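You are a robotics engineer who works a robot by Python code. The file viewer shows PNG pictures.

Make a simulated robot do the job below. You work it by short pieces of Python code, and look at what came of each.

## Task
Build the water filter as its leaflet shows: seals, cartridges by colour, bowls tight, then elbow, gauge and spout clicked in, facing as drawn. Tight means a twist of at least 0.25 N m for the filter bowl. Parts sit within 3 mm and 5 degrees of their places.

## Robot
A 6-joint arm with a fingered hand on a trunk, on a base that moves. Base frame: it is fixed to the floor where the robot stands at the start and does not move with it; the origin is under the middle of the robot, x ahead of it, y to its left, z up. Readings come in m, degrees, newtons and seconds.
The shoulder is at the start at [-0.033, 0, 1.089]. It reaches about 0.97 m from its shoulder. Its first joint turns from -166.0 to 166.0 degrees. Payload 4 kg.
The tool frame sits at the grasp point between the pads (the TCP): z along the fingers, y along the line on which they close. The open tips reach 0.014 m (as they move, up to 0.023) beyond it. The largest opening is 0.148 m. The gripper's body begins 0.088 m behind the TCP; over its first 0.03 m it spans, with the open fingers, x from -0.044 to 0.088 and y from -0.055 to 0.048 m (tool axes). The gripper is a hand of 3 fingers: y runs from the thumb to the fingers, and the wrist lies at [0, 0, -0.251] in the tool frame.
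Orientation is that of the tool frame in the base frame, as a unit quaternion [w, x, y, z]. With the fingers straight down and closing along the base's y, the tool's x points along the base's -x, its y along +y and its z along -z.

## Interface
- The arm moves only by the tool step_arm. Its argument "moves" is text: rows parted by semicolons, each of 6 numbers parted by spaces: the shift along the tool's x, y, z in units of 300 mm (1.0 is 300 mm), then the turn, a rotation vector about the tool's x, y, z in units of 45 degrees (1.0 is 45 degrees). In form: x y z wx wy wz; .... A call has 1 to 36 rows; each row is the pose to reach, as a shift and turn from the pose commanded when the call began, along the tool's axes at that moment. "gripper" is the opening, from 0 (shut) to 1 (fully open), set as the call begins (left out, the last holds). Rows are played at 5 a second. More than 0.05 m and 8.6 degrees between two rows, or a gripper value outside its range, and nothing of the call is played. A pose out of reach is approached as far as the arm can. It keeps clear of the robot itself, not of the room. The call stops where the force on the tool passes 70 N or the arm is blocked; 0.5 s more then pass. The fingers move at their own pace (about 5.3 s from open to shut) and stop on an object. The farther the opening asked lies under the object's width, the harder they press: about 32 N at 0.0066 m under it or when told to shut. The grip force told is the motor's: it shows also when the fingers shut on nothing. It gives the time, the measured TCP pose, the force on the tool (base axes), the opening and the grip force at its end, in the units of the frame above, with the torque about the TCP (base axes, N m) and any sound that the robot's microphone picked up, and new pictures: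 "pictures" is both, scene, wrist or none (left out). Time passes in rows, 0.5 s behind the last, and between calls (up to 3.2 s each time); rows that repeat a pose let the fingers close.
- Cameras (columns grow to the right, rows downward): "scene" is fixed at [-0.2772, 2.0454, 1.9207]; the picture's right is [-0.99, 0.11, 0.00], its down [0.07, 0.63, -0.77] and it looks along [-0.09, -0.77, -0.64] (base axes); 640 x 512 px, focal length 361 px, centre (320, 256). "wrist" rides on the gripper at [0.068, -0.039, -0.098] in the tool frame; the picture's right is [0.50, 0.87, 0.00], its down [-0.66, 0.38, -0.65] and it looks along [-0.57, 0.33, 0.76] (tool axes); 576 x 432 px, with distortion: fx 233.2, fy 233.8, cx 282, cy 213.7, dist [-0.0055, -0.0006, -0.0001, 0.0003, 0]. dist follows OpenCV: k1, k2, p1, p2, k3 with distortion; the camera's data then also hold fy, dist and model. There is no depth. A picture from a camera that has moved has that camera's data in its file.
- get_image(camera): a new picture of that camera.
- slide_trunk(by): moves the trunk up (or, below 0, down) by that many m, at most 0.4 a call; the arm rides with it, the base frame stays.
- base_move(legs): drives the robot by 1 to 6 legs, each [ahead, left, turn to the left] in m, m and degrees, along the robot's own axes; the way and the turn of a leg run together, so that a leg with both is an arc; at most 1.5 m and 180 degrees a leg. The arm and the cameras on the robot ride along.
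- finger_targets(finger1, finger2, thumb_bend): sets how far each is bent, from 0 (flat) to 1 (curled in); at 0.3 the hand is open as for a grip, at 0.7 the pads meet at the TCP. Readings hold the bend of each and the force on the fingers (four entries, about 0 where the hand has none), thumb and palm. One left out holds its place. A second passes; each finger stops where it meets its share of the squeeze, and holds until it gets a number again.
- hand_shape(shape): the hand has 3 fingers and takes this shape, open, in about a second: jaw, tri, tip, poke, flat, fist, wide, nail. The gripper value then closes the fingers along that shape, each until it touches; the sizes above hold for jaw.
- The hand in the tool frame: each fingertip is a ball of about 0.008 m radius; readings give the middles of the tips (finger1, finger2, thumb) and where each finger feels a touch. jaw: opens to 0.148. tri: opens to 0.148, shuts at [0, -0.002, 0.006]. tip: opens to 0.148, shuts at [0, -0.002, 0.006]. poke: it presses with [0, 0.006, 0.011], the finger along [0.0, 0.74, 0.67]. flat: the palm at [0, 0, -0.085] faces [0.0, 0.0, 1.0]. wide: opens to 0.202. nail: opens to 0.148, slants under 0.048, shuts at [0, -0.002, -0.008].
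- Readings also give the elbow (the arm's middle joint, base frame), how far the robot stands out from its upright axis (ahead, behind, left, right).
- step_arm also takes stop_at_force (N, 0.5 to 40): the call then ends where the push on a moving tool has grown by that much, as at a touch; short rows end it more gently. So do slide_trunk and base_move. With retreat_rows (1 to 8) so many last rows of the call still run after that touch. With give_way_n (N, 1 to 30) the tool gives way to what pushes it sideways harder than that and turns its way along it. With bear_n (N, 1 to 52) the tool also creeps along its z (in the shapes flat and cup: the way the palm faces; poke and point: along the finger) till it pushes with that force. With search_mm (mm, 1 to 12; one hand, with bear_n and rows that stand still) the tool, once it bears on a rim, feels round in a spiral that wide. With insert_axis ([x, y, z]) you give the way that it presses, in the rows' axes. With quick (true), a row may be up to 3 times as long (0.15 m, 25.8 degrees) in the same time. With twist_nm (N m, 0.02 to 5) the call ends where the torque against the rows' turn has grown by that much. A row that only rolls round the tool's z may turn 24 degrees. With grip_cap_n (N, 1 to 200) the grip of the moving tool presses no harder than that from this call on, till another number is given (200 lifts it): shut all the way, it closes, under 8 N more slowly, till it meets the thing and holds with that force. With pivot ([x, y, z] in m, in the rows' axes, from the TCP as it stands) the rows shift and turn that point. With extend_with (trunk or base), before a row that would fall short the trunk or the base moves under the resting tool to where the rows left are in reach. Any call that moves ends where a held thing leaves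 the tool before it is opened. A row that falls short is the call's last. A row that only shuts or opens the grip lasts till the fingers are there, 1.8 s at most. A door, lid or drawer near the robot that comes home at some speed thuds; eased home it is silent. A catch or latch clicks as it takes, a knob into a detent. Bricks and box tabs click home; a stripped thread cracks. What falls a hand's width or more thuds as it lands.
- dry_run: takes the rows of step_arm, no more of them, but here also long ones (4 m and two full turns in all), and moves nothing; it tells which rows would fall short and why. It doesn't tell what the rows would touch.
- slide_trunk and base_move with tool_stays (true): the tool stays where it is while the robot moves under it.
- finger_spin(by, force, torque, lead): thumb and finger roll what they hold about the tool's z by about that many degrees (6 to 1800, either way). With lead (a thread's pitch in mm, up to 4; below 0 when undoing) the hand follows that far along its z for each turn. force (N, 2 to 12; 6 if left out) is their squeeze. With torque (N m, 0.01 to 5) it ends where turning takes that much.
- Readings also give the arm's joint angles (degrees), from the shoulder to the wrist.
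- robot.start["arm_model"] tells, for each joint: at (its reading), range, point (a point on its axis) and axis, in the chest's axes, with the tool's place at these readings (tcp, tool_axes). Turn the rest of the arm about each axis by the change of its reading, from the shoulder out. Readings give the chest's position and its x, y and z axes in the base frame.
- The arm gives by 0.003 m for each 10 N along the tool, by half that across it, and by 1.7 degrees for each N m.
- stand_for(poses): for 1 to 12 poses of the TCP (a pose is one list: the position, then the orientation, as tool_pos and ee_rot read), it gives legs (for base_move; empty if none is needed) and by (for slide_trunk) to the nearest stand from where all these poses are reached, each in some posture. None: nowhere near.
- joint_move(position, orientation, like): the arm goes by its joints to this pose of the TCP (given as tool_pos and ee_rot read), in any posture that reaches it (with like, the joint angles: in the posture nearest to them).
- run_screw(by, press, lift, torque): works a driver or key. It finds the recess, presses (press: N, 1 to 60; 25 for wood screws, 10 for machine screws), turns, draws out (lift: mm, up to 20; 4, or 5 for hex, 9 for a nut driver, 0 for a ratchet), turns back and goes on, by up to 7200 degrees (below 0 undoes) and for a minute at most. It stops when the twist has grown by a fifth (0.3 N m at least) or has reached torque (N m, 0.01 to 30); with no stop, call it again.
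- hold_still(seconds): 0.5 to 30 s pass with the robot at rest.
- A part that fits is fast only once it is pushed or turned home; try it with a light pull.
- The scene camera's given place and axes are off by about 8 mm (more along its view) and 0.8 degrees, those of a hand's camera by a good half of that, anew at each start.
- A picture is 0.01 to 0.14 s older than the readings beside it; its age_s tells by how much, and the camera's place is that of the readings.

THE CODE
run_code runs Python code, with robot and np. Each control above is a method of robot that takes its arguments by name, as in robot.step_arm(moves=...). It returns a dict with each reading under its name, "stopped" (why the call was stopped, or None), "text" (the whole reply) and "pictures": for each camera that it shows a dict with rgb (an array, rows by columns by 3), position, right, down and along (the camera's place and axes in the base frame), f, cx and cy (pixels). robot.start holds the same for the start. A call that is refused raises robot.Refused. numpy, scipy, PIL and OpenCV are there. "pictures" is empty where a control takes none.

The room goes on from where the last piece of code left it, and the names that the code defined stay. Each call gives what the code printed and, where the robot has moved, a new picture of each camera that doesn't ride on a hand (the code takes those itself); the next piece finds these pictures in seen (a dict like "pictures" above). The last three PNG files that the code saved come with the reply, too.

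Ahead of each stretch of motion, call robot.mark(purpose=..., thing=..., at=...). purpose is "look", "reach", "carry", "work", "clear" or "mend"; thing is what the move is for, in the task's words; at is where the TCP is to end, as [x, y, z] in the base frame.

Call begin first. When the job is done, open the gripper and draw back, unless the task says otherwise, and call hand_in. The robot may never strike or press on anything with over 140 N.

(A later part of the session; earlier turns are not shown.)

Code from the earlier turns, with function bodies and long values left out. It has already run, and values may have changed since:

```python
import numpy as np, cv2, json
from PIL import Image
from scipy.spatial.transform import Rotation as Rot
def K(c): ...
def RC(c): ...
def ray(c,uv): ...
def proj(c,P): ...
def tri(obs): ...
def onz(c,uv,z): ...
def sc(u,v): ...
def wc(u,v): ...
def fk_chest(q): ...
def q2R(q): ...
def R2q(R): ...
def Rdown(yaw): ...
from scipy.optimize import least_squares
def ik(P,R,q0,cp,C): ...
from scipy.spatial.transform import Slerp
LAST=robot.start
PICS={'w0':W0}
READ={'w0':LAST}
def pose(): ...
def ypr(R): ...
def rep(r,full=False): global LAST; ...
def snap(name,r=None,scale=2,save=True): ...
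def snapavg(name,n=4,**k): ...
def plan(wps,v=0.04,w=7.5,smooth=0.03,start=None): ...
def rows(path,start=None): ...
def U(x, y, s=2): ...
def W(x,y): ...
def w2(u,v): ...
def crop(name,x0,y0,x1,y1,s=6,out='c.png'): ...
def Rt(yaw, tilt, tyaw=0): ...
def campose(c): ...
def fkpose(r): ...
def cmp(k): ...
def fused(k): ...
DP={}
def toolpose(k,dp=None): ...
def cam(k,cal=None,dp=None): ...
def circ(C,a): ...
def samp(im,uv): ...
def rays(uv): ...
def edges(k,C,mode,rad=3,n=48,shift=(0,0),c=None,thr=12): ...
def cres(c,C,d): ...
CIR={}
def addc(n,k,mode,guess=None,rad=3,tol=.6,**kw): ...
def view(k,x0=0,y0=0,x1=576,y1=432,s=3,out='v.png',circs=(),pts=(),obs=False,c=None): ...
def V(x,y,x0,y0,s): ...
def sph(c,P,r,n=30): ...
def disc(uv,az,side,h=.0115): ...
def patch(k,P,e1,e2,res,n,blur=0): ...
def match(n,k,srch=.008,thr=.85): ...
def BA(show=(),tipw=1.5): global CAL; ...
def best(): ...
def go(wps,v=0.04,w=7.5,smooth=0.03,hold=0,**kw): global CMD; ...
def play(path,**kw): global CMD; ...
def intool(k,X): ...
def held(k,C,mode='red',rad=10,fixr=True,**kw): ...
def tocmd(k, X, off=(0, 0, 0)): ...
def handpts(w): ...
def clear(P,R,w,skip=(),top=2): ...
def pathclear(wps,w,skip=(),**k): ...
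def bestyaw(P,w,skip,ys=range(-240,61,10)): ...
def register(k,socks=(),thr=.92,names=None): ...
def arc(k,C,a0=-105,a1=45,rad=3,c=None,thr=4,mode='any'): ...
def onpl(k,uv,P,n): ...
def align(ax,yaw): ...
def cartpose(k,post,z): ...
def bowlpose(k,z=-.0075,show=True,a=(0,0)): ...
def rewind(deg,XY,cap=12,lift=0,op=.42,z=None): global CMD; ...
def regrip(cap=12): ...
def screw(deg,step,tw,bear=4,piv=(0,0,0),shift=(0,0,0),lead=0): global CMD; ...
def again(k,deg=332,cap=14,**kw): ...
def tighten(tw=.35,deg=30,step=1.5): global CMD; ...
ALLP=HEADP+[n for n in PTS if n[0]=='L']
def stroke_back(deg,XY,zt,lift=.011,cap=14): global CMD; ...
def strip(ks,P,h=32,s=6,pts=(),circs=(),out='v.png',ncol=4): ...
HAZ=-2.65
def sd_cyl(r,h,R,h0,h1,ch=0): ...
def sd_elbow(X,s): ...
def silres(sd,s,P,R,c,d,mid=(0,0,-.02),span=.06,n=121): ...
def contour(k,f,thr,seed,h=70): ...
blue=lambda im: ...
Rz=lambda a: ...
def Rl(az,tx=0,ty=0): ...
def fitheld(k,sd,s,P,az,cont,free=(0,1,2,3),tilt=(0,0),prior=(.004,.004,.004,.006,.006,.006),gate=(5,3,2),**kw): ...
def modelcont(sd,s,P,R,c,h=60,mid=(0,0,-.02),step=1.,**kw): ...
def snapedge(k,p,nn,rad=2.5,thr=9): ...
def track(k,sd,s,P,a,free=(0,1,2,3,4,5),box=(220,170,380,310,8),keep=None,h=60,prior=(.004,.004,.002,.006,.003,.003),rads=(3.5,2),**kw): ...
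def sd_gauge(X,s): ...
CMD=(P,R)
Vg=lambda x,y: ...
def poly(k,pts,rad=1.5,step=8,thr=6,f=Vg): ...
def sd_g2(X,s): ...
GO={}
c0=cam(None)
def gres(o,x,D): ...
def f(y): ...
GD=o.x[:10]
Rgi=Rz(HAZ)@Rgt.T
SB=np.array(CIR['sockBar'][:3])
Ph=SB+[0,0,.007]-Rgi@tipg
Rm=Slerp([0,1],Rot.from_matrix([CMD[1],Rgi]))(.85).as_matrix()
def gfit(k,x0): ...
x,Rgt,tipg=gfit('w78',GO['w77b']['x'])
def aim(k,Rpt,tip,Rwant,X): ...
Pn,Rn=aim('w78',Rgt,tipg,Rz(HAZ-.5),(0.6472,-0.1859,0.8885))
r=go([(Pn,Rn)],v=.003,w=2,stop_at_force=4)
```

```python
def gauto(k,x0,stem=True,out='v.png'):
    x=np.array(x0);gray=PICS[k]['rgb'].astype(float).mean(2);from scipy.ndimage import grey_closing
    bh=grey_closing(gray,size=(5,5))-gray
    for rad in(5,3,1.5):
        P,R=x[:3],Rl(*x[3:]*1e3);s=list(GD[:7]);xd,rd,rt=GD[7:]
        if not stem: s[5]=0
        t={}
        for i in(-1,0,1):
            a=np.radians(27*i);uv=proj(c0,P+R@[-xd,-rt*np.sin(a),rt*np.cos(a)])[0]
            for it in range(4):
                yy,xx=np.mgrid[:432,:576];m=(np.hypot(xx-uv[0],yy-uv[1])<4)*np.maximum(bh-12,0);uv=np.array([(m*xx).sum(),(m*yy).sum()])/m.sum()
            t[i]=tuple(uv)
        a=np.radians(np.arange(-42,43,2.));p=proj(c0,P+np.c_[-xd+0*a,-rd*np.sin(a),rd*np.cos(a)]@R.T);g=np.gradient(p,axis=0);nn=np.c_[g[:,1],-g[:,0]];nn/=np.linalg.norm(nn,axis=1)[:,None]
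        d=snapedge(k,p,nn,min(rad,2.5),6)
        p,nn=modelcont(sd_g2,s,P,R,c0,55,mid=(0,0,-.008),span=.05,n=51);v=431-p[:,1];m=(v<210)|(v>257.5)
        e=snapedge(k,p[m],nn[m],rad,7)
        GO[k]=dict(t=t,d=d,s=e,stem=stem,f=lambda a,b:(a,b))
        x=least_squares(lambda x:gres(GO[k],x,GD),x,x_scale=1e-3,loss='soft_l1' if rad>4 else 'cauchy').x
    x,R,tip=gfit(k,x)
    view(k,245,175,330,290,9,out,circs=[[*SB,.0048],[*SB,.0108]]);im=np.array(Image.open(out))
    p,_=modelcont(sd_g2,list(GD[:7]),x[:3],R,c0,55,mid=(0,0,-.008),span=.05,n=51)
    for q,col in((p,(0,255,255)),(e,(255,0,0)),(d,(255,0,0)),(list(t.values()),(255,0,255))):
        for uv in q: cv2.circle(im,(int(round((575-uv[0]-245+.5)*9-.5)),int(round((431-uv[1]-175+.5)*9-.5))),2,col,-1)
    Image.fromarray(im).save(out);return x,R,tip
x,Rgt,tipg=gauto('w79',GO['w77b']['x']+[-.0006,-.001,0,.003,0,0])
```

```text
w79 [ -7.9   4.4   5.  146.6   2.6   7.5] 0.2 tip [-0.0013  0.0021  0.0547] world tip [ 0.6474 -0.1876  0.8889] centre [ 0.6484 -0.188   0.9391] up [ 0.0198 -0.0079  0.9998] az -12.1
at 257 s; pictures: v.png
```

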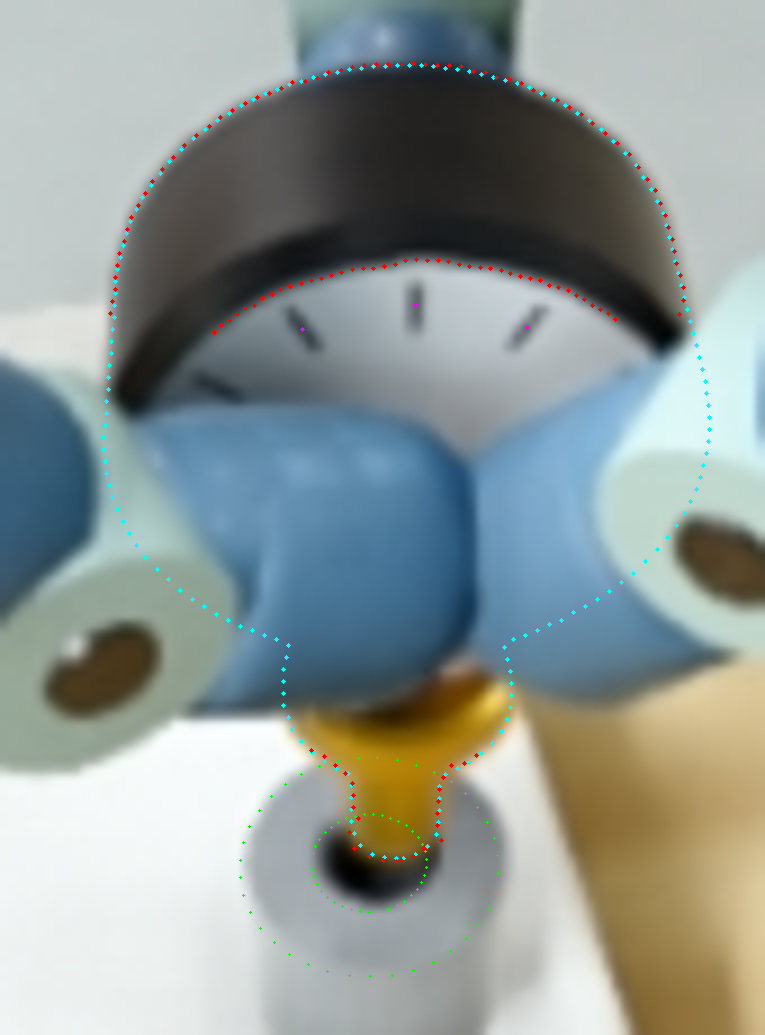

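```python
Rmid=Rl(146.6,2.3,7.1)
Pn,Rn=aim('w79',Rmid,tipg,Rz(HAZ-3),(0.6473,-0.1861,0.8875));print(Pn,ypr(Rn))
P2=Pn-[0,0,.0125]
robot.mark(purpose='work',thing='gauge',at=list(P2))
r=go([(Pn,Rn),(P2,Rn)],v=.002,w=2.5,smooth=0,stop_at_force=3.5)
print(r['fingertips'])
snapavg('w80',n=6,save=False)
register('w80',(),names=ALLP,thr=.9)
x,Rgt,tipg=gauto('w80',GO['w77b']['x'],stem=False)
```

```text
[ 0.6405 -0.1839  0.9383] [-39.1601  -6.7967   2.5247]
t 259.4 stop None pos [ 0.6405 -0.1858  0.9282] ypr [-39.28  -7.17   2.44] F [-0.5, -0.5, 0.2] M [0.01, 0.01, -0.04] w 0.0232 gf 16.9 ff [11.4, 18.5, 0.0, 0.0, 12.8, 0.0]
  extra {'touch': [[0.0027, -0.0021, 0.0036], [-0.0147, 0.0084, 0.0058], [-0.0031, -0.0087, 0.0026]], "joints allow a turn about the tool's z of": [250.0, -90.0]}
  best [ 0.6389 -0.186   0.9278] best-cmd [-1.6 -2.1  1.9] [-0.32 -0.21 -0.09]
[[0.0086, -0.0028, -0.0006], [-0.0191, 0.0114, 0.0058], [0.0001, -0.0121, 0.0025]]
{'H5': 0.96, 'H6': 0.93, 'H7': 0.91, 'H8': 0.94}
w80 dp [0.3 0.5 0.3] [ 0.01 -0.   -0.01] res [ 0.4 -0.1 -0.7  0.6 -0.1  0.2  0.5 -0.7]
w80 [ -6.8   4.4   4.6 141.8   2.2   7.8] 0.19 tip [0.0001 0.0025 0.0543] world tip [ 0.6477 -0.1855  0.8744] centre [ 0.648  -0.186   0.9245] up [ 0.0066 -0.0103  0.9999] az -0.9
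at 259 s; pictures: scene, v.png
```

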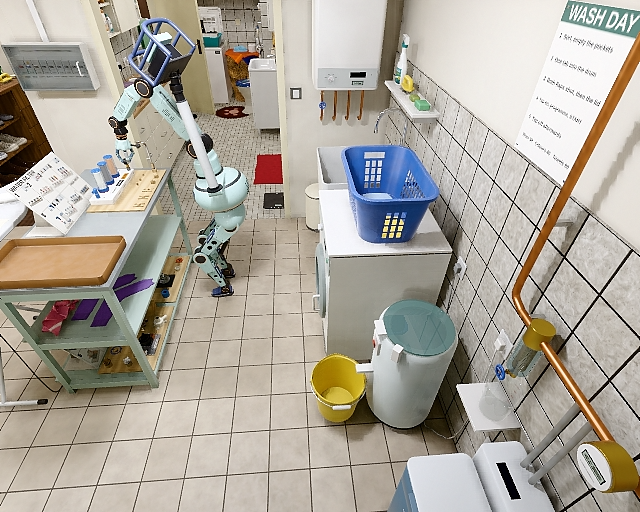

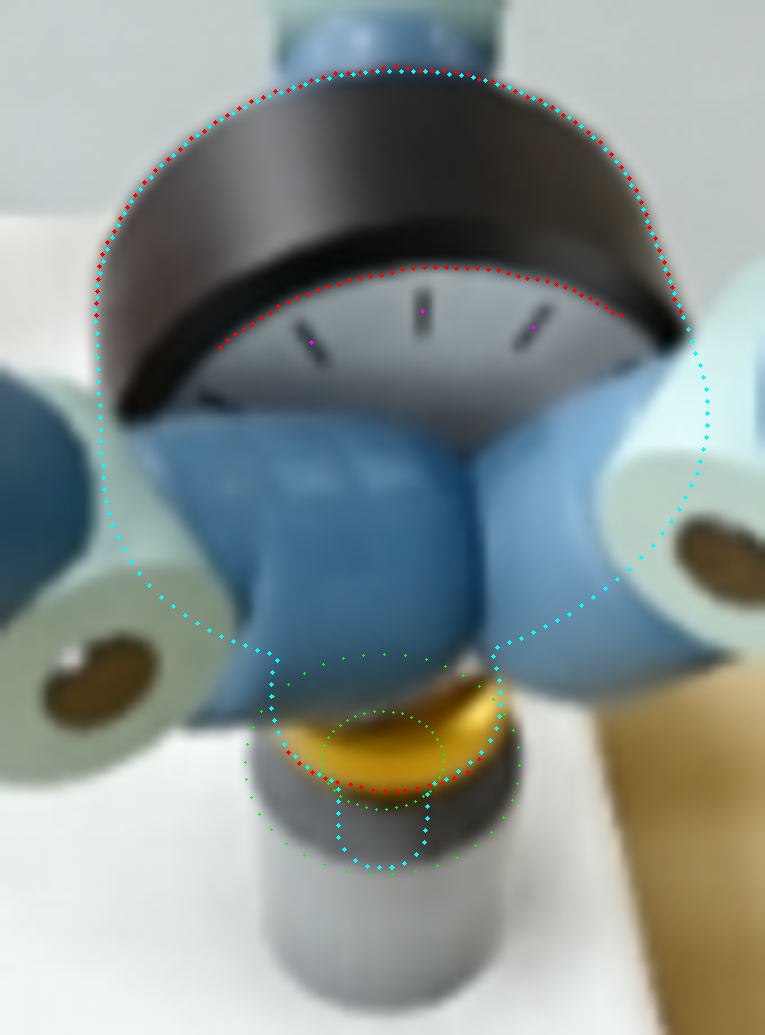

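```python
P_,R_=toolpose('w80');ax=P_+R_@x[:3]
def yawabout(ax,d,k):
    P_,R_=toolpose(k);return CMD[0]+(Rz(d)-np.eye(3))@(P_-ax),Rz(d)@CMD[1]
Pn,Rn=yawabout(ax,-1.4,'w80');Pn=Pn-[0,0,.0025]
robot.mark(purpose='work',thing='gauge',at=list(Pn))
r=go([(Pn,Rn)],v=.0012,w=1,smooth=0,stop_at_force=2.5,pictures='wrist')
print(r['fingertips'],r['pictures']['wrist'].get('age_s'))
snap('w81a',r,save=False)
snapavg('w81',n=6,save=False);print(LAST['t'],LAST['fingertips'])
register('w81',(),names=ALLP,thr=.9);DP['w81a']=DP['w81']
gauto('w81a',GO['w80']['x'],stem=False,out='v2.png')
x,Rgt,tipg=gauto('w81',GO['w80']['x'],stem=False)
```

```text
t 260.5 stop None pos [ 0.64   -0.1852  0.927 ] ypr [-40.47  -7.07   2.36] F [-1.4, 0.3, 0.3] M [0.03, 0.04, 0.0] w 0.0223 gf 17.1 ff [10.3, 18.6, 0.0, 0.0, 14.2, 0.0]
  extra {'touch': [[0.002, -0.0022, 0.0056], [-0.017, 0.0074, 0.0056], [-0.0031, -0.0096, 0.0038]], "joints allow a turn about the tool's z of": [240.0, -90.0]}
  best [ 0.6383 -0.1851  0.9258] best-cmd [-2.3 -1.4  2.4] [-0.3  -0.03  0.09]
[[0.0066, -0.0027, -0.001], [-0.0215, 0.0094, 0.0072], [0.0001, -0.0121, 0.0025]] 0.111
260.5 [[0.0066, -0.0027, -0.001], [-0.0215, 0.0094, 0.0072], [0.0001, -0.0121, 0.0025]]
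{'H5': 0.96, 'H6': 0.93, 'H7': 0.92, 'H8': 0.94}
w81 dp [0.4 0.7 0.3] [ 0.01 -0.   -0.  ] res [ 0.3 -0.3 -0.8  0.6 -0.1  0.3  0.6 -0.4]
w81a [ -8.2   3.9   4.9 148.2   2.8   9.1] 0.18 tip [-0.0003  0.0015  0.0544] world tip [ 0.6464 -0.1858  0.8723] centre [ 0.6481 -0.1866  0.9224] up [ 0.0334 -0.0164  0.9993] az -8.5
w81 [ -8.2   4.    5.  148.1   2.8   9.1] 0.18 tip [-0.0003  0.0016  0.0545] world tip [ 0.6465 -0.1858  0.8722] centre [ 0.6481 -0.1866  0.9224] up [ 0.033  -0.0168  0.9993] az -8.4
at 260 s; pictures: scene, v2.png, v.png
```

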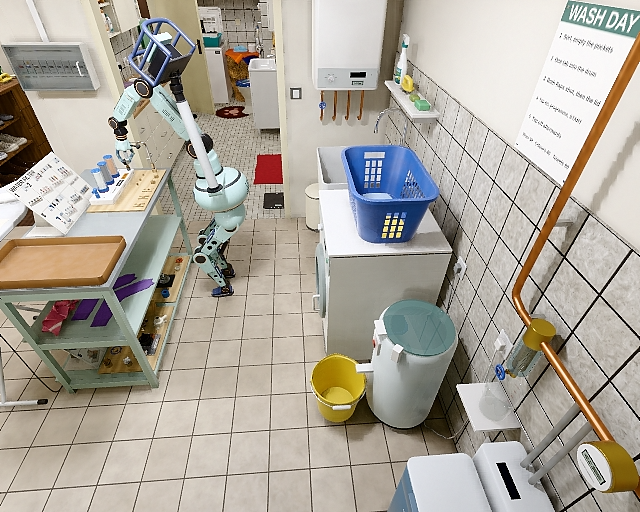

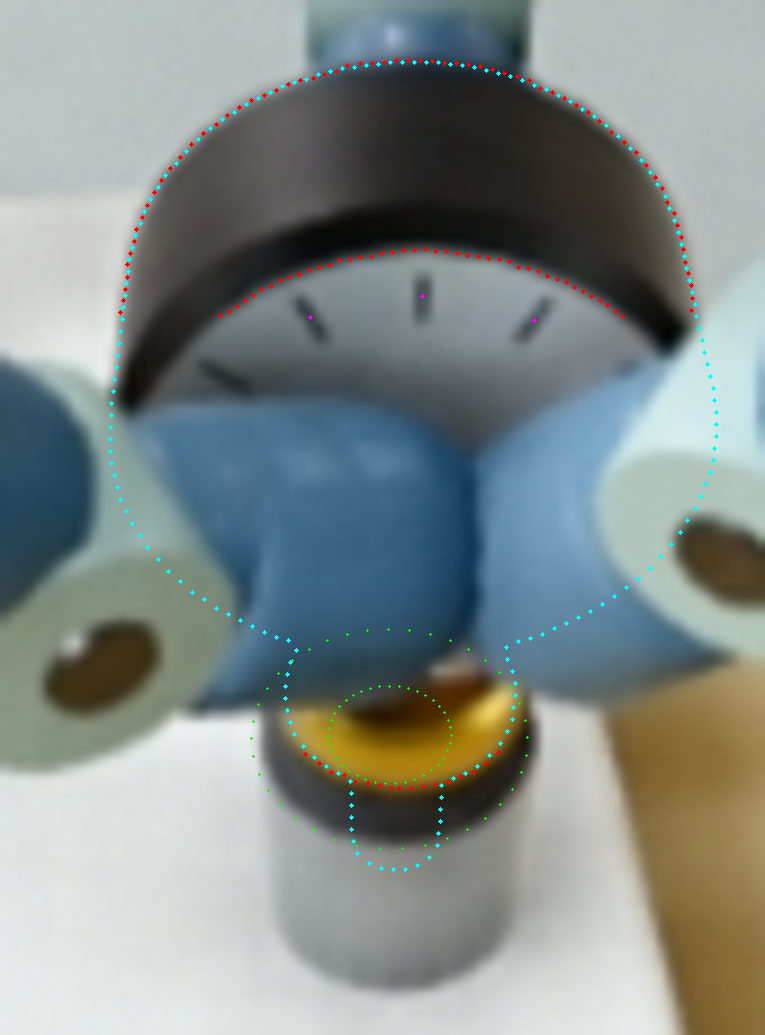

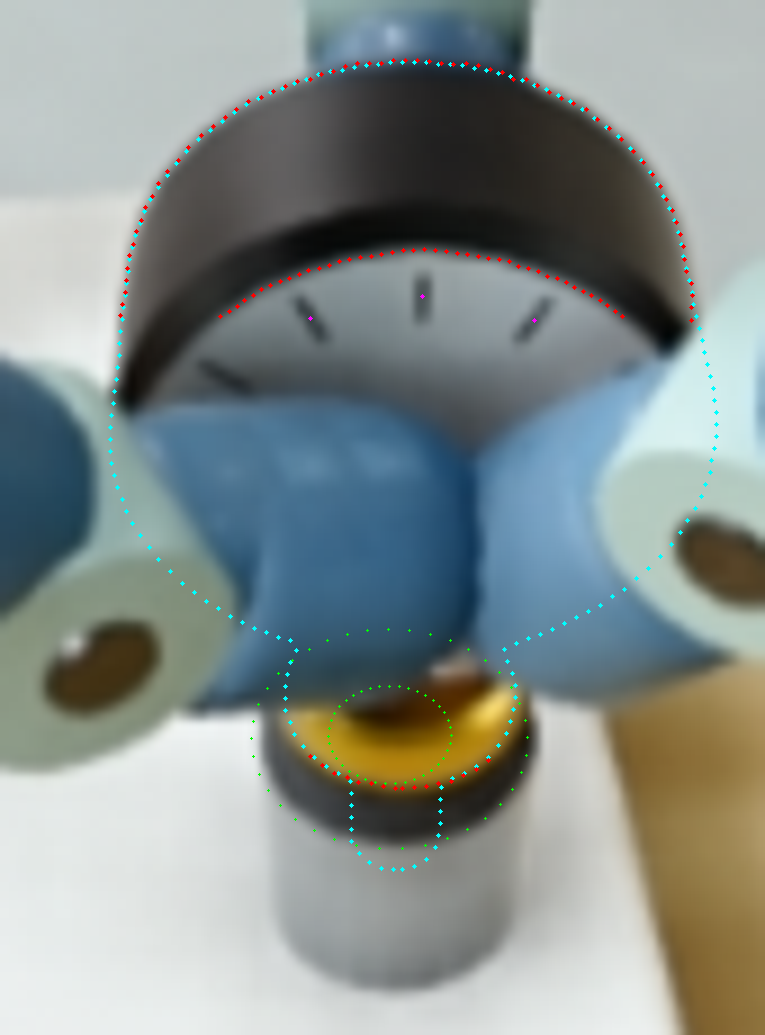

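```python
print(LAST['bend'],LAST['fingertips'])
for k in list(PICS)[-22:]:
    rr=PICS[k].get('r') or PICS[k].get('read') or {}
    if rr: print(k,rr.get('bend'),rr.get('grip_width'),[round(float(np.hypot(*t[:2])),4) for t in rr['fingertips']],rr.get('finger forces'))
print(PICS['w75'].keys())
```

```text
[0.73, 0.61, 0.65] [[0.0066, -0.0027, -0.001], [-0.0215, 0.0094, 0.0072], [0.0001, -0.0121, 0.0025]]
dict_keys(['position', 'right', 'down', 'along', 'f', 'cx', 'cy', 'fy', 'dist', 'model', 'age_s', 'rgb'])
at 260 s; pictures: none, as the robot has not moved
```

```python
for k in list(READ):
    rr=READ[k]
    if rr['grip_width']<.05: print(k,rr.get('bend'),rr.get('grip_width'),[(round(float(np.hypot(*t[:2])),4),t[2]) for t in rr['fingertips']],rr.get('finger forces'))
```

```text
w19 [0.57, 0.57, 0.57] 0.0472 [(0.0323, 0.0061), (0.0322, 0.0058), (0.0326, 0.0062)] [0.0, 0.0, 0.0, 0.1, 0.0, 0.0]
w20 [0.57, 0.57, 0.57] 0.0469 [(0.0323, 0.0061), (0.0322, 0.0058), (0.0318, 0.0057)] [0.0, 0.0, 0.0, 0.1, 0.1, 0.1]
w21 [0.62, 0.62, 0.61] 0.0326 [(0.0237, 0.0056), (0.0233, 0.0052), (0.0225, 0.0046)] [13.4, 13.5, 0.0, 0.0, 12.5, 0.1]
w22 [0.62, 0.62, 0.61] 0.0319 [(0.0237, 0.0056), (0.0234, 0.0056), (0.0225, 0.0046)] [13.9, 13.8, 0.0, 0.0, 12.5, 0.0]
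w23 [0.62, 0.62, 0.61] 0.032 [(0.0237, 0.0056), (0.0234, 0.0056), (0.0225, 0.0046)] [15.0, 14.4, 0.0, 0.0, 12.8, 0.1]
w24 [0.62, 0.62, 0.61] 0.0325 [(0.0237, 0.0056), (0.0234, 0.0056), (0.0225, 0.0046)] [15.2, 14.6, 0.1, 0.0, 14.0, 0.0]
w27 [0.62, 0.63, 0.61] 0.0338 [(0.0231, 0.0043), (0.0223, 0.0047), (0.0219, 0.0046)] [12.2, 12.8, 0.0, 0.0, 12.5, 0.1]
w28 [0.62, 0.63, 0.61] 0.0338 [(0.0233, 0.0051), (0.0223, 0.0047), (0.0232, 0.0057)] [12.2, 11.8, 0.0, 0.0, 12.5, 0.0]
w29 [0.62, 0.63, 0.61] 0.0337 [(0.0233, 0.0051), (0.0223, 0.0047), (0.022, 0.0043)] [13.3, 13.2, 0.1, 0.0, 13.1, 0.0]
w31 [0.62, 0.62, 0.62] 0.0312 [(0.0235, 0.0052), (0.0228, 0.0058), (0.0221, 0.0049)] [12.9, 14.1, 0.0, 0.1, 13.5, 0.0]
w32 [0.62, 0.62, 0.62] 0.0314 [(0.0235, 0.0052), (0.0232, 0.0043), (0.0221, 0.0049)] [13.7, 13.2, 0.0, 0.1, 13.3, 0.0]
w33 [0.62, 0.62, 0.62] 0.0322 [(0.0235, 0.0052), (0.0232, 0.0043), (0.0221, 0.0049)] [14.9, 14.6, 0.0, 0.0, 15.3, 0.1]
w35 [0.59, 0.59, 0.57] 0.0475 [(0.0305, 0.0058), (0.029, 0.0051), (0.0294, 0.0051)] [21.1, 21.3, 0.1, 0.2, 21.2, 0.0]
w36 [0.59, 0.59, 0.57] 0.0476 [(0.0305, 0.0058), (0.029, 0.0051), (0.0294, 0.0051)] [21.3, 21.9, 0.0, 0.0, 21.7, 0.0]
w37 [0.59, 0.59, 0.57] 0.0475 [(0.0305, 0.0058), (0.029, 0.0051), (0.0294, 0.0051)] [21.4, 21.0, 0.1, 0.0, 22.5, 0.0]
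w38 [0.59, 0.59, 0.57] 0.0473 [(0.0295, 0.0042), (0.0296, 0.005), (0.0294, 0.0051)] [21.6, 21.9, 0.0, 0.1, 22.2, 0.0]
w39 [0.59, 0.59, 0.57] 0.0474 [(0.0302, 0.0039), (0.0298, 0.0049), (0.0291, 0.0036)] [23.7, 22.5, 0.0, 0.1, 22.2, 0.0]
w40 [0.59, 0.59, 0.57] 0.0475 [(0.0302, 0.0038), (0.0299, 0.0053), (0.0287, 0.0049)] [22.0, 22.6, 0.0, 0.0, 22.8, 0.1]
w42 [0.58, 0.59, 0.58] 0.0457 [(0.031, 0.0051), (0.0304, 0.0047), (0.0288, 0.0052)] [13.8, 12.3, 0.0, 0.1, 11.8, 0.0]
w44 [0.58, 0.59, 0.57] 0.0474 [(0.0295, 0.0048), (0.0299, 0.0046), (0.0296, 0.0047)] [13.0, 12.1, 0.0, 0.0, 11.1, 0.1]
w46 [0.59, 0.59, 0.57] 0.0484 [(0.0298, 0.0052), (0.0303, 0.0055), (0.03, 0.0049)] [10.9, 12.1, 0.1, 0.0, 12.1, 0.0]
w47 [0.59, 0.59, 0.57] 0.0471 [(0.029, 0.0053), (0.0285, 0.0058), (0.03, 0.0049)] [22.0, 21.4, 0.1, 0.1, 22.3, 0.0]
w49 [0.58, 0.59, 0.58] 0.0466 [(0.0302, 0.0049), (0.0287, 0.0056), (0.0283, 0.0051)] [17.0, 16.1, 0.1, 0.1, 16.9, 0.0]
w50 [0.58, 0.59, 0.58] 0.0466 [(0.0302, 0.0049), (0.0287, 0.0056), (0.0283, 0.0051)] [17.0, 15.9, 0.0, 0.0, 16.8, 0.1]
w51 [0.58, 0.59, 0.58] 0.0466 [(0.0311, 0.0051), (0.0287, 0.0056), (0.0283, 0.0051)] [17.3, 15.4, 0.0, 0.0, 17.4, 0.0]
w52 [0.58, 0.59, 0.58] 0.0467 [(0.0311, 0.0051), (0.0287, 0.0056), (0.0283, 0.0051)] [19.0, 16.6, 0.0, 0.0, 16.8, 0.1]
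w53 [0.58, 0.59, 0.58] 0.0473 [(0.0305, 0.0057), (0.0287, 0.0056), (0.0283, 0.0051)] [19.7, 16.8, 0.0, 0.1, 18.2, 0.1]
w54 [0.58, 0.58, 0.57] 0.0468 [(0.0313, 0.005), (0.03, 0.0062), (0.0293, 0.0043)] [13.5, 11.9, 0.1, 0.0, 11.5, 0.0]
w55 [0.58, 0.59, 0.57] 0.0483 [(0.0317, 0.0053), (0.0289, 0.0049), (0.0303, 0.0041)] [22.6, 20.3, 0.0, 0.0, 24.0, 0.0]
w57 [0.58, 0.59, 0.57] 0.0477 [(0.0299, 0.0054), (0.0301, 0.0043), (0.0291, 0.0051)] [16.6, 16.5, 0.0, 0.0, 16.4, 0.1]
w58 [0.59, 0.59, 0.57] 0.0472 [(0.0292, 0.0054), (0.0301, 0.0043), (0.0305, 0.0051)] [16.8, 16.5, 0.0, 0.0, 17.9, 0.0]
w59 [0.59, 0.59, 0.57] 0.0471 [(0.0292, 0.0054), (0.0301, 0.0043), (0.0305, 0.0051)] [16.8, 16.6, 0.1, 0.1, 18.0, 0.1]
w60 [0.58, 0.58, 0.57] 0.0471 [(0.0303, 0.0055), (0.0301, 0.0043), (0.0291, 0.0052)] [17.8, 17.1, 0.1, 0.0, 16.7, 0.1]
w61 [0.58, 0.58, 0.58] 0.0454 [(0.0298, 0.0046), (0.0295, 0.0053), (0.0291, 0.0052)] [12.4, 12.4, 0.0, 0.0, 12.9, 0.0]
w62 [0.59, 0.59, 0.57] 0.0483 [(0.0302, 0.0043), (0.0298, 0.0034), (0.0295, 0.0054)] [21.2, 20.6, 0.1, 0.1, 20.4, 0.0]
w64 [0.6, 0.6, 0.5] 0.0477 [(0.0262, 0.006), (0.0263, 0.0055), (0.0448, 0.0069)] [0.1, 0.1, 0.1, 0.0, 0.0, 0.0]
w65 [0.64, 0.65, 0.6] 0.0234 [(0.0167, 0.0089), (0.0163, 0.009), (0.0272, 0.006)] [8.0, 7.2, 0.1, 0.0, 17.0, 0.0]
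w66 [0.65, 0.66, 0.57] 0.026 [(0.0163, 0.0075), (0.0144, 0.0082), (0.0318, 0.0067)] [6.9, 6.5, 0.0, 0.1, 2.0, 0.0]
w67 [0.64, 0.65, 0.6] 0.0245 [(0.017, 0.0093), (0.0149, 0.0091), (0.0279, 0.0071)] [7.6, 7.2, 0.1, 0.0, 6.7, 0.0]
w68 [0.64, 0.65, 0.6] 0.0245 [(0.017, 0.0093), (0.0149, 0.0091), (0.0279, 0.0071)] [7.6, 7.2, 0.0, 0.0, 6.7, 0.1]
w69 [0.64, 0.65, 0.6] 0.0245 [(0.016, 0.0088), (0.0149, 0.0091), (0.0279, 0.0071)] [7.4, 6.4, 0.0, 0.0, 9.0, 0.0]
w70 [0.64, 0.65, 0.6] 0.0245 [(0.016, 0.0088), (0.0149, 0.0091), (0.0279, 0.0071)] [7.9, 7.3, 0.0, 0.1, 8.6, 0.0]
w71 [0.64, 0.65, 0.6] 0.0245 [(0.016, 0.0088), (0.0149, 0.0091), (0.0289, 0.0069)] [7.1, 6.4, 0.0, 0.1, 8.4, 0.0]
w72 [0.64, 0.65, 0.6] 0.0248 [(0.016, 0.0088), (0.0149, 0.0091), (0.0282, 0.0072)] [6.4, 6.1, 0.0, 0.1, 6.5, 0.1]
w73 [0.57, 0.57, 0.53] 0.0472 [(0.032, 0.0064), (0.0312, 0.0058), (0.04, 0.0059)] [0.0, 0.0, 0.0, 0.1, 0.0, 0.1]
w74 [0.56, 0.56, 0.57] 0.0487 [(0.0335, 0.006), (0.033, 0.0062), (0.0327, 0.0058)] [0.1, 0.0, 0.0, 0.1, 0.0, 0.1]
w75 [0.56, 0.56, 0.57] 0.0487 [(0.0335, 0.006), (0.033, 0.0062), (0.0327, 0.0058)] [0.0, 0.1, 0.0, 0.0, 0.0, 0.0]
w76 [0.71, 0.62, 0.65] 0.0229 [(0.0106, 0.0003), (0.0219, 0.0062), (0.0143, 0.0032)] [10.8, 19.7, 0.0, 0.0, 10.3, 0.1]
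w77 [0.73, 0.62, 0.65] 0.023 [(0.0081, -0.0008), (0.0229, 0.0076), (0.0121, 0.0025)] [10.6, 19.2, 0.0, 0.1, 12.4, 0.0]
w77b [0.73, 0.62, 0.65] 0.023 [(0.0081, -0.0008), (0.0229, 0.0076), (0.0121, 0.0025)] [10.6, 19.2, 0.0, 0.1, 12.4, 0.0]
w78 [0.73, 0.62, 0.65] 0.0231 [(0.0088, -0.0014), (0.0224, 0.0063), (0.0121, 0.0025)] [11.5, 17.9, 0.0, 0.1, 11.1, 0.1]
w79 [0.73, 0.62, 0.65] 0.0226 [(0.0074, -0.0006), (0.0225, 0.007), (0.0121, 0.0025)] [10.8, 19.3, 0.0, 0.0, 13.6, 0.1]
w80 [0.73, 0.62, 0.65] 0.0232 [(0.009, -0.0006), (0.0222, 0.0058), (0.0121, 0.0025)] [11.4, 18.5, 0.0, 0.0, 12.8, 0.0]
w81a [0.73, 0.61, 0.65] 0.0223 [(0.0071, -0.001), (0.0235, 0.0072), (0.0121, 0.0025)] [10.3, 18.6, 0.0, 0.0, 14.2, 0.0]
w81 [0.73, 0.61, 0.65] 0.0223 [(0.0071, -0.001), (0.0235, 0.0072), (0.0121, 0.0025)] [10.3, 18.6, 0.0, 0.0, 14.2, 0.0]
at 260 s; pictures: none, as the robot has not moved
```

```python
robot.mark(purpose='mend',thing='gauge',at=list(CMD[0]))
r=robot.finger_targets(finger1=0.652,finger2=0.68,thumb_bend=0.647);rep(r);print(r['bend'],r['fingertips'])
snapavg('w82',n=6,save=False)
register('w82',(),names=ALLP,thr=.9)
x,Rgt,tipg=gauto('w82',GO['w81']['x']+[.001,0,0,0,0,0],stem=False)
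```

```text
t 261.3 stop None pos [ 0.6403 -0.1838  0.9274] ypr [-40.61  -7.07   2.38] F [2.0, -1.8, 1.7] M [0.01, -0.05, 0.01] w 0.0212 gf 1.8 ff [0.6, 2.7, 0.0, 0.0, 0.4, 0.1]
  extra {'mean force': [0.51, -0.21, 0.57], 'touch': [[0.0119, 0.0098, 0.0006], [-0.0116, 0.0087, 0.0097], None]}
[0.66, 0.62, 0.63] [[0.0178, 0.0057, 0.0007], [-0.0174, 0.0104, 0.0088], [-0.0005, -0.024, 0.0079]]
{'H5': 0.95, 'H6': 0.93, 'H7': 0.91}
w82 dp [ 0.3 -0.1  0.2] [-0. -0.  0.] res [ 0.2 -0.4 -0.7  0.4  0.2  0. ]
code98:11: RuntimeWarning: invalid value encountered in divide
  yy,xx=np.mgrid[:432,:576];m=(np.hypot(xx-uv[0],yy-uv[1])<4)*np.maximum(bh-12,0);uv=np.array([(m*xx).sum(),(m*yy).sum()])/m.sum()
Traceback (most recent call last):
  File "code103", line 5, in <module>
    x,Rgt,tipg=gauto('w82',GO['w81']['x']+[.001,0,0,0,0,0],stem=False)
               ~~~~~^^^^^^^^^^^^^^^^^^^^^^^^^^^^^^^^^^^^^^^^^^^^^^^^^^
  File "code98", line 18, in gauto
    x=least_squares(lambda x:gres(GO[k],x,GD),x,x_scale=1e-3,loss='soft_l1' if rad>4 else 'cauchy').x
      ~~~~~~~~~~~~~^^^^^^^^^^^^^^^^^^^^^^^^^^^^^^^^^^^^^^^^^^^^^^^^^^^^^^^^^^^^^^^^^^^^^^^^^^^^^^^^
ValueError: Residuals are not finite in the initial point.
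at 261 s; pictures: scene
```

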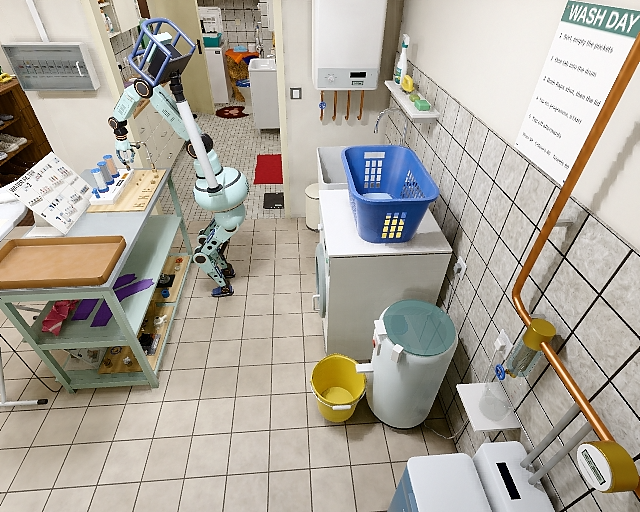

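```python
view('w82',245,175,330,290,9,'v.png',circs=[[*SB,.0108]]);view('w82',200,150,380,320,5,'v2.png')
print(LAST['t'],LAST['bend'],LAST['fingertips'],LAST['finger forces'])
```

```text
261.3 [0.66, 0.62, 0.63] [[0.0178, 0.0057, 0.0007], [-0.0174, 0.0104, 0.0088], [-0.0005, -0.024, 0.0079]] [0.6, 2.7, 0.0, 0.0, 0.4, 0.1]
at 261 s; pictures: v.png, v2.png
```

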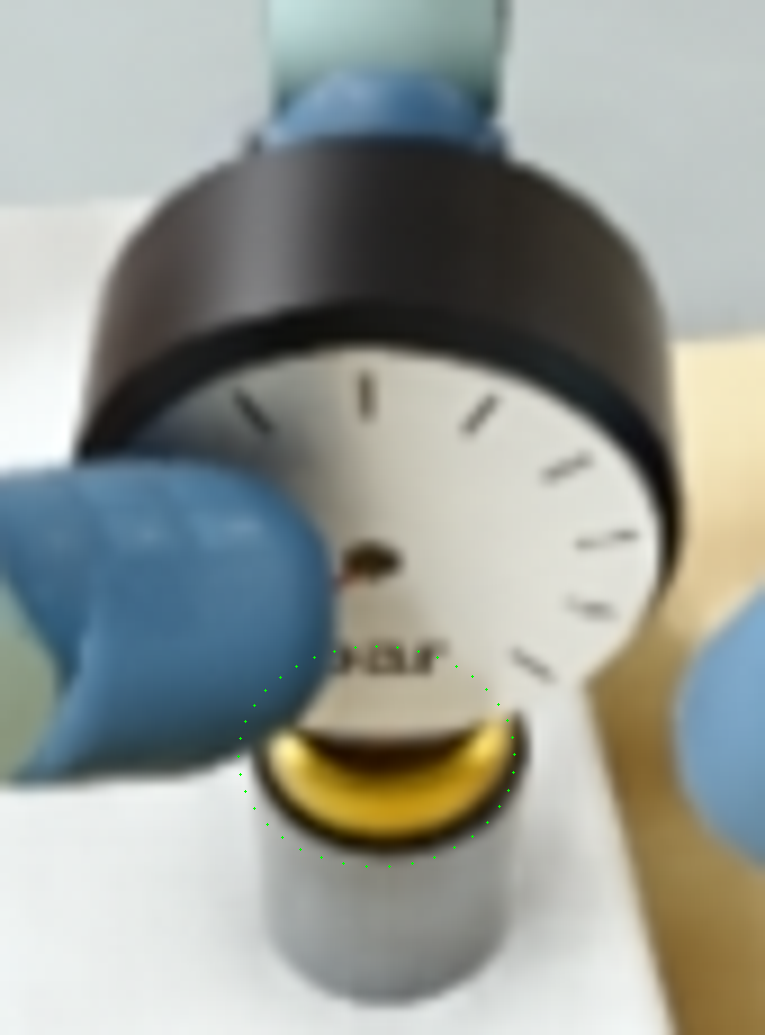

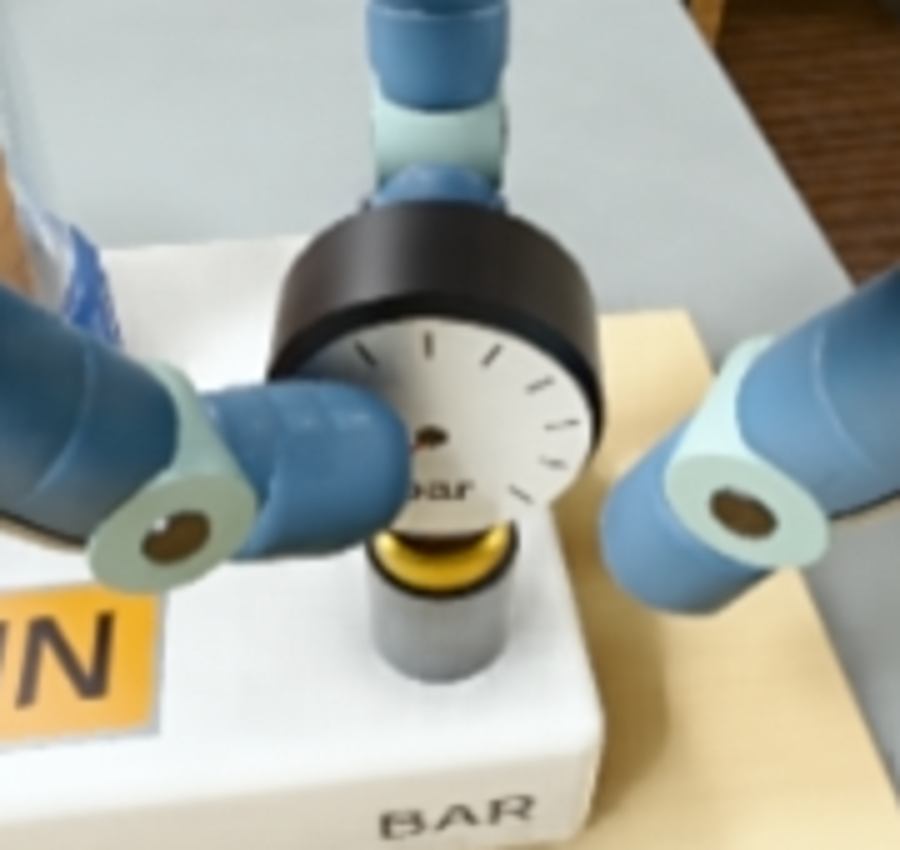

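```python
V9=lambda x,y:V(x,y,245,175,9)
GO['w82']=dict(t={-1:(253,412),0:(367,395),1:(480,414),2:(567,467),3:(607,540),4:(592,608),5:(533,665)},f=V9,
  d=poly('w82',[(170,420),(260,365),(370,345),(500,365),(600,425),(655,520)],f=V9),
  s=np.vstack([poly('w82',[(80,420),(95,310),(150,215),(250,155),(385,135),(520,158),(610,220),(660,300),(680,480)],f=V9),poly('w82',[(275,785),(320,825),(385,837),(450,825),(497,785)],f=V9)]),stem=False)
x,Rgt,tipg=gfit('w82',GO['w81']['x']+[.003,0,.002,.004,0,-.003])
P_,R_=toolpose('w82')
for t in LAST['fingertips']: print(Rgt.T@(np.array(t)-x[:3]))
```

```text
w82 [ -3.2   3.5   6.3 150.8   2.7   4.6] 0.15 tip [0.0008 0.0011 0.0563] world tip [ 0.6463 -0.1866  0.8712] centre [ 0.6448 -0.1849  0.9213] up [-0.03    0.0344  0.999 ] az -11.3
[-0.0177  0.0121  0.0041]
[ 0.0159 -0.0009 -0.001 ]
[-0.0155 -0.0227 -0.0031]
at 261 s; pictures: none, as the robot has not moved
```

```python
robot.mark(purpose='mend',thing='gauge',at=list(CMD[0]))
r=robot.finger_targets(finger2=0.69,thumb_bend=0.68);rep(r);print(r['bend'],r['fingertips'])
snapavg('w83',n=6,save=False)
register('w83',(),names=ALLP,thr=.9)
view('w83',245,175,330,290,9,'v2.png',circs=[[*SB,.0108]])
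try:
    x,Rgt,tipg=gauto('w83',GO['w82']['x']+[-.0005,.0005,-.0005,-.005,0,0],stem=False)
    for t in LAST['fingertips']: print(Rgt.T@(np.array(t)-x[:3]))
except Exception as e: print(e)
```

```text
t 262.3 stop None pos [ 0.6395 -0.1885  0.9272] ypr [-40.61  -7.26   2.2 ] F [0.5, -8.5, 2.1] M [-0.05, -0.01, 0.01] w 0.0143 gf 11.6 ff [0.0, 9.6, 0.0, 0.1, 13.1, 0.1]
  extra {'mean force': [0.59, -4.48, 2.04], 'touch': [None, [-0.0124, 0.0117, 0.0094], [-0.003, -0.0115, 0.0089]]}
[0.65, 0.61, 0.68] [[0.0203, 0.005, 0.003], [-0.0162, 0.0157, 0.0099], [-0.0007, -0.0167, 0.0081]]
{'H5': 0.95, 'H6': 0.93, 'H7': 0.91}
w83 dp [-0.2  0.2  0.4] [0.01 0.   0.01] res [ 0.5 -0.3 -0.6  0.4  0.  -0. ]
w83 [ -0.5   6.3   4.2 148.2   7.6   5.1] 0.28 tip [ 0.0039 -0.0004  0.0537] world tip [ 0.6422 -0.1879  0.8724] centre [ 0.6439 -0.1831  0.9224] up [0.0341 0.0951 0.9949] az -9.0
[-0.0184  0.0099 -0.0009]
[ 0.0189  0.     -0.003 ]
[-0.0112 -0.0192 -0.0069]
at 262 s; pictures: scene, v2.png, v.png
```

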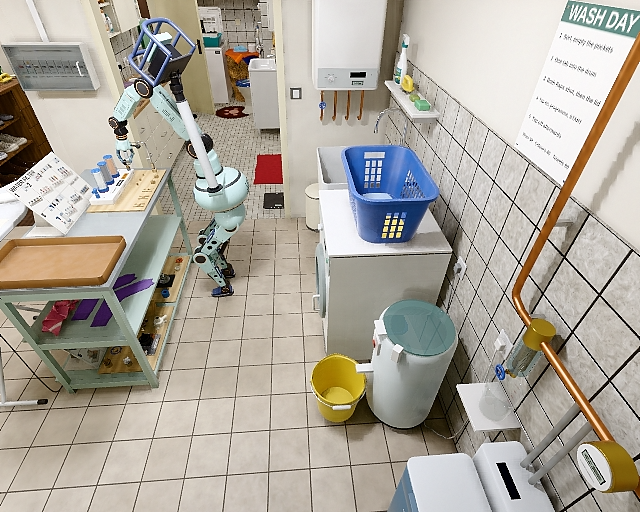

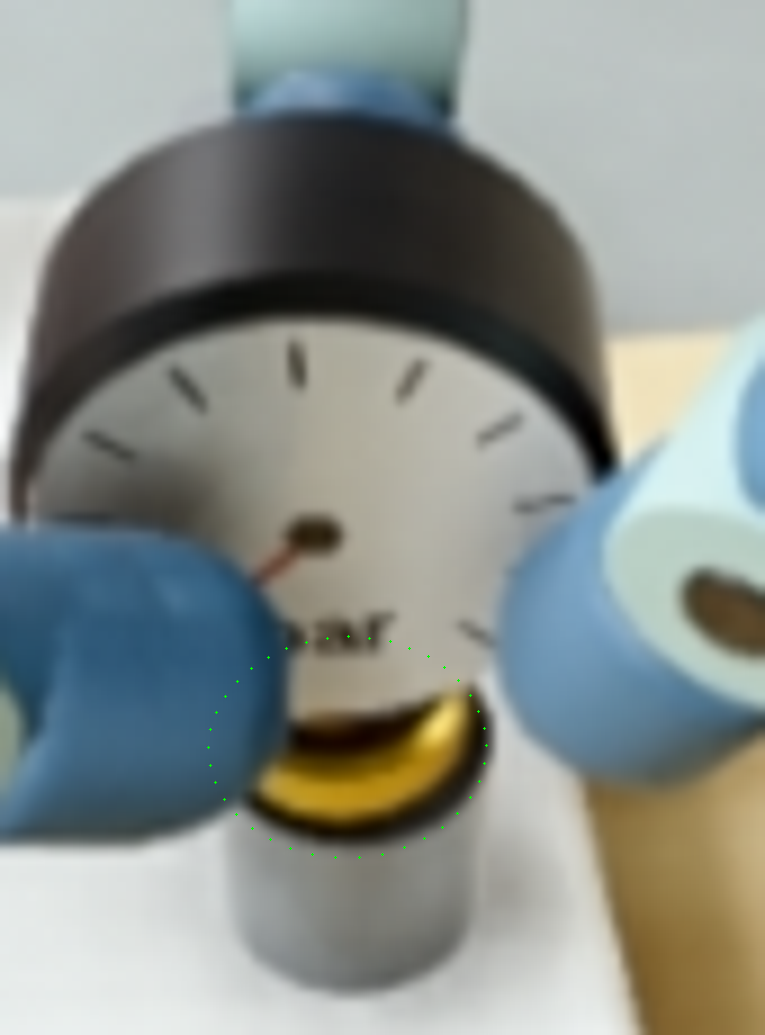

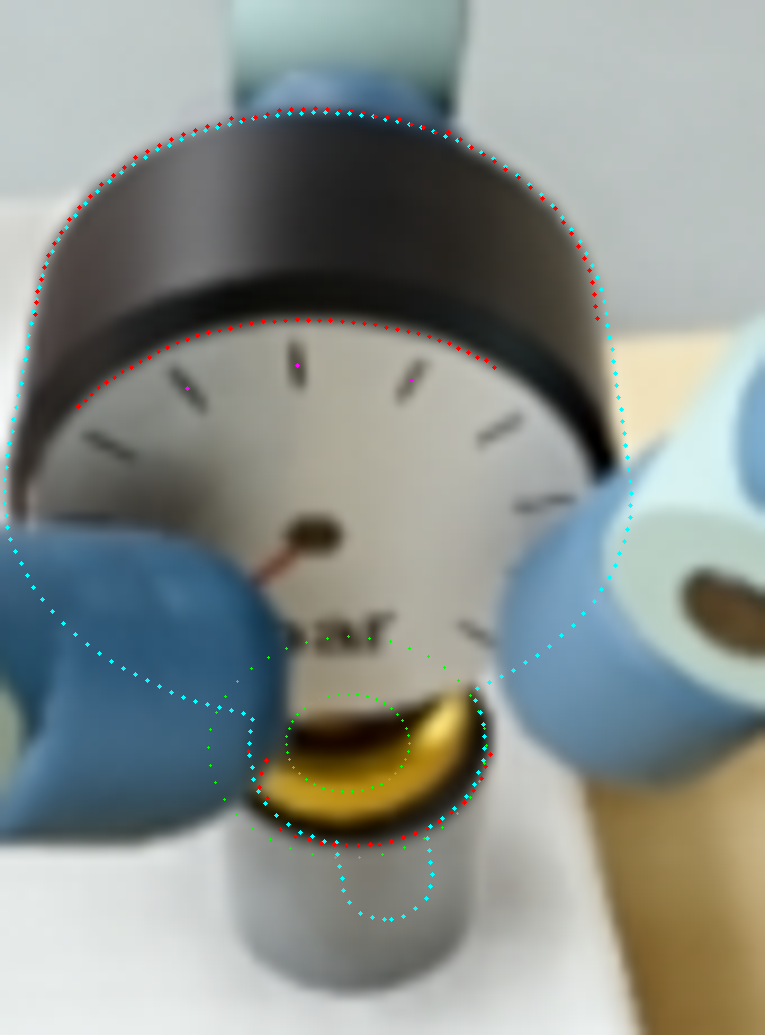

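```python
Rg2=Rdown(HAZ-60);GC=np.array([0.6470,-0.1859,0.9213])
Pg2=GC+Rz(HAZ)@[-.0004,.006,0]+[0,0,.0062]
print(clear(Pg2,Rg2,.056,('gauge','sockBar'),3))
Pc=Pg2-[-.0015,-.001,.0023]
print(pathclear([(Pc,Rg2)],.056,('gauge','sockBar')))
robot.mark(purpose='mend',thing='gauge',at=list(Pc))
r=play([CMD]*2+plan([(Pc,Rg2)],v=.005,w=5,start=CMD),gripper=.37)
print(r['fingertips'])
snapavg('w84',n=6,save=True)
register('w84',(),names=ALLP,thr=.9)
view('w84',245,175,330,290,9,'v2.png',circs=[[*SB,.0108]])
```

```text
[(21.9, 'bowlR'), (23.4, 'spout6'), (37.9, 'spout5')]
(16.3, 'spout6')
t 265.1 stop None pos [ 0.6477 -0.1796  0.9283] ypr [-62.52  -0.67   0.  ] F [0.7, -0.9, -0.2] M [-0.03, 0.02, 0.04] w 0.0537 gf 0.0 ff [0.0, 0.0, 0.0, 0.0, 0.0, 0.0]
  extra {"joints allow a turn about the tool's z of": [220.0, -120.0]}
  best [ 0.648  -0.1795  0.9278] best-cmd [-0.4 -0.6  2.6] [-0.61 -0.31  0.18]
[[0.0307, 0.0187, 0.0052], [-0.0308, 0.0184, 0.0053], [0.0004, -0.036, 0.0063]]
{'H6': 0.93, 'H7': 0.91, 'H8': 0.94}
w84 dp [-0.4  0.1 -1.7] [-0.    0.   -0.01] res [-0.2  0.2  0.1 -0.   0.  -0.8]
at 265 s; pictures: scene, w84.png, v2.png
```

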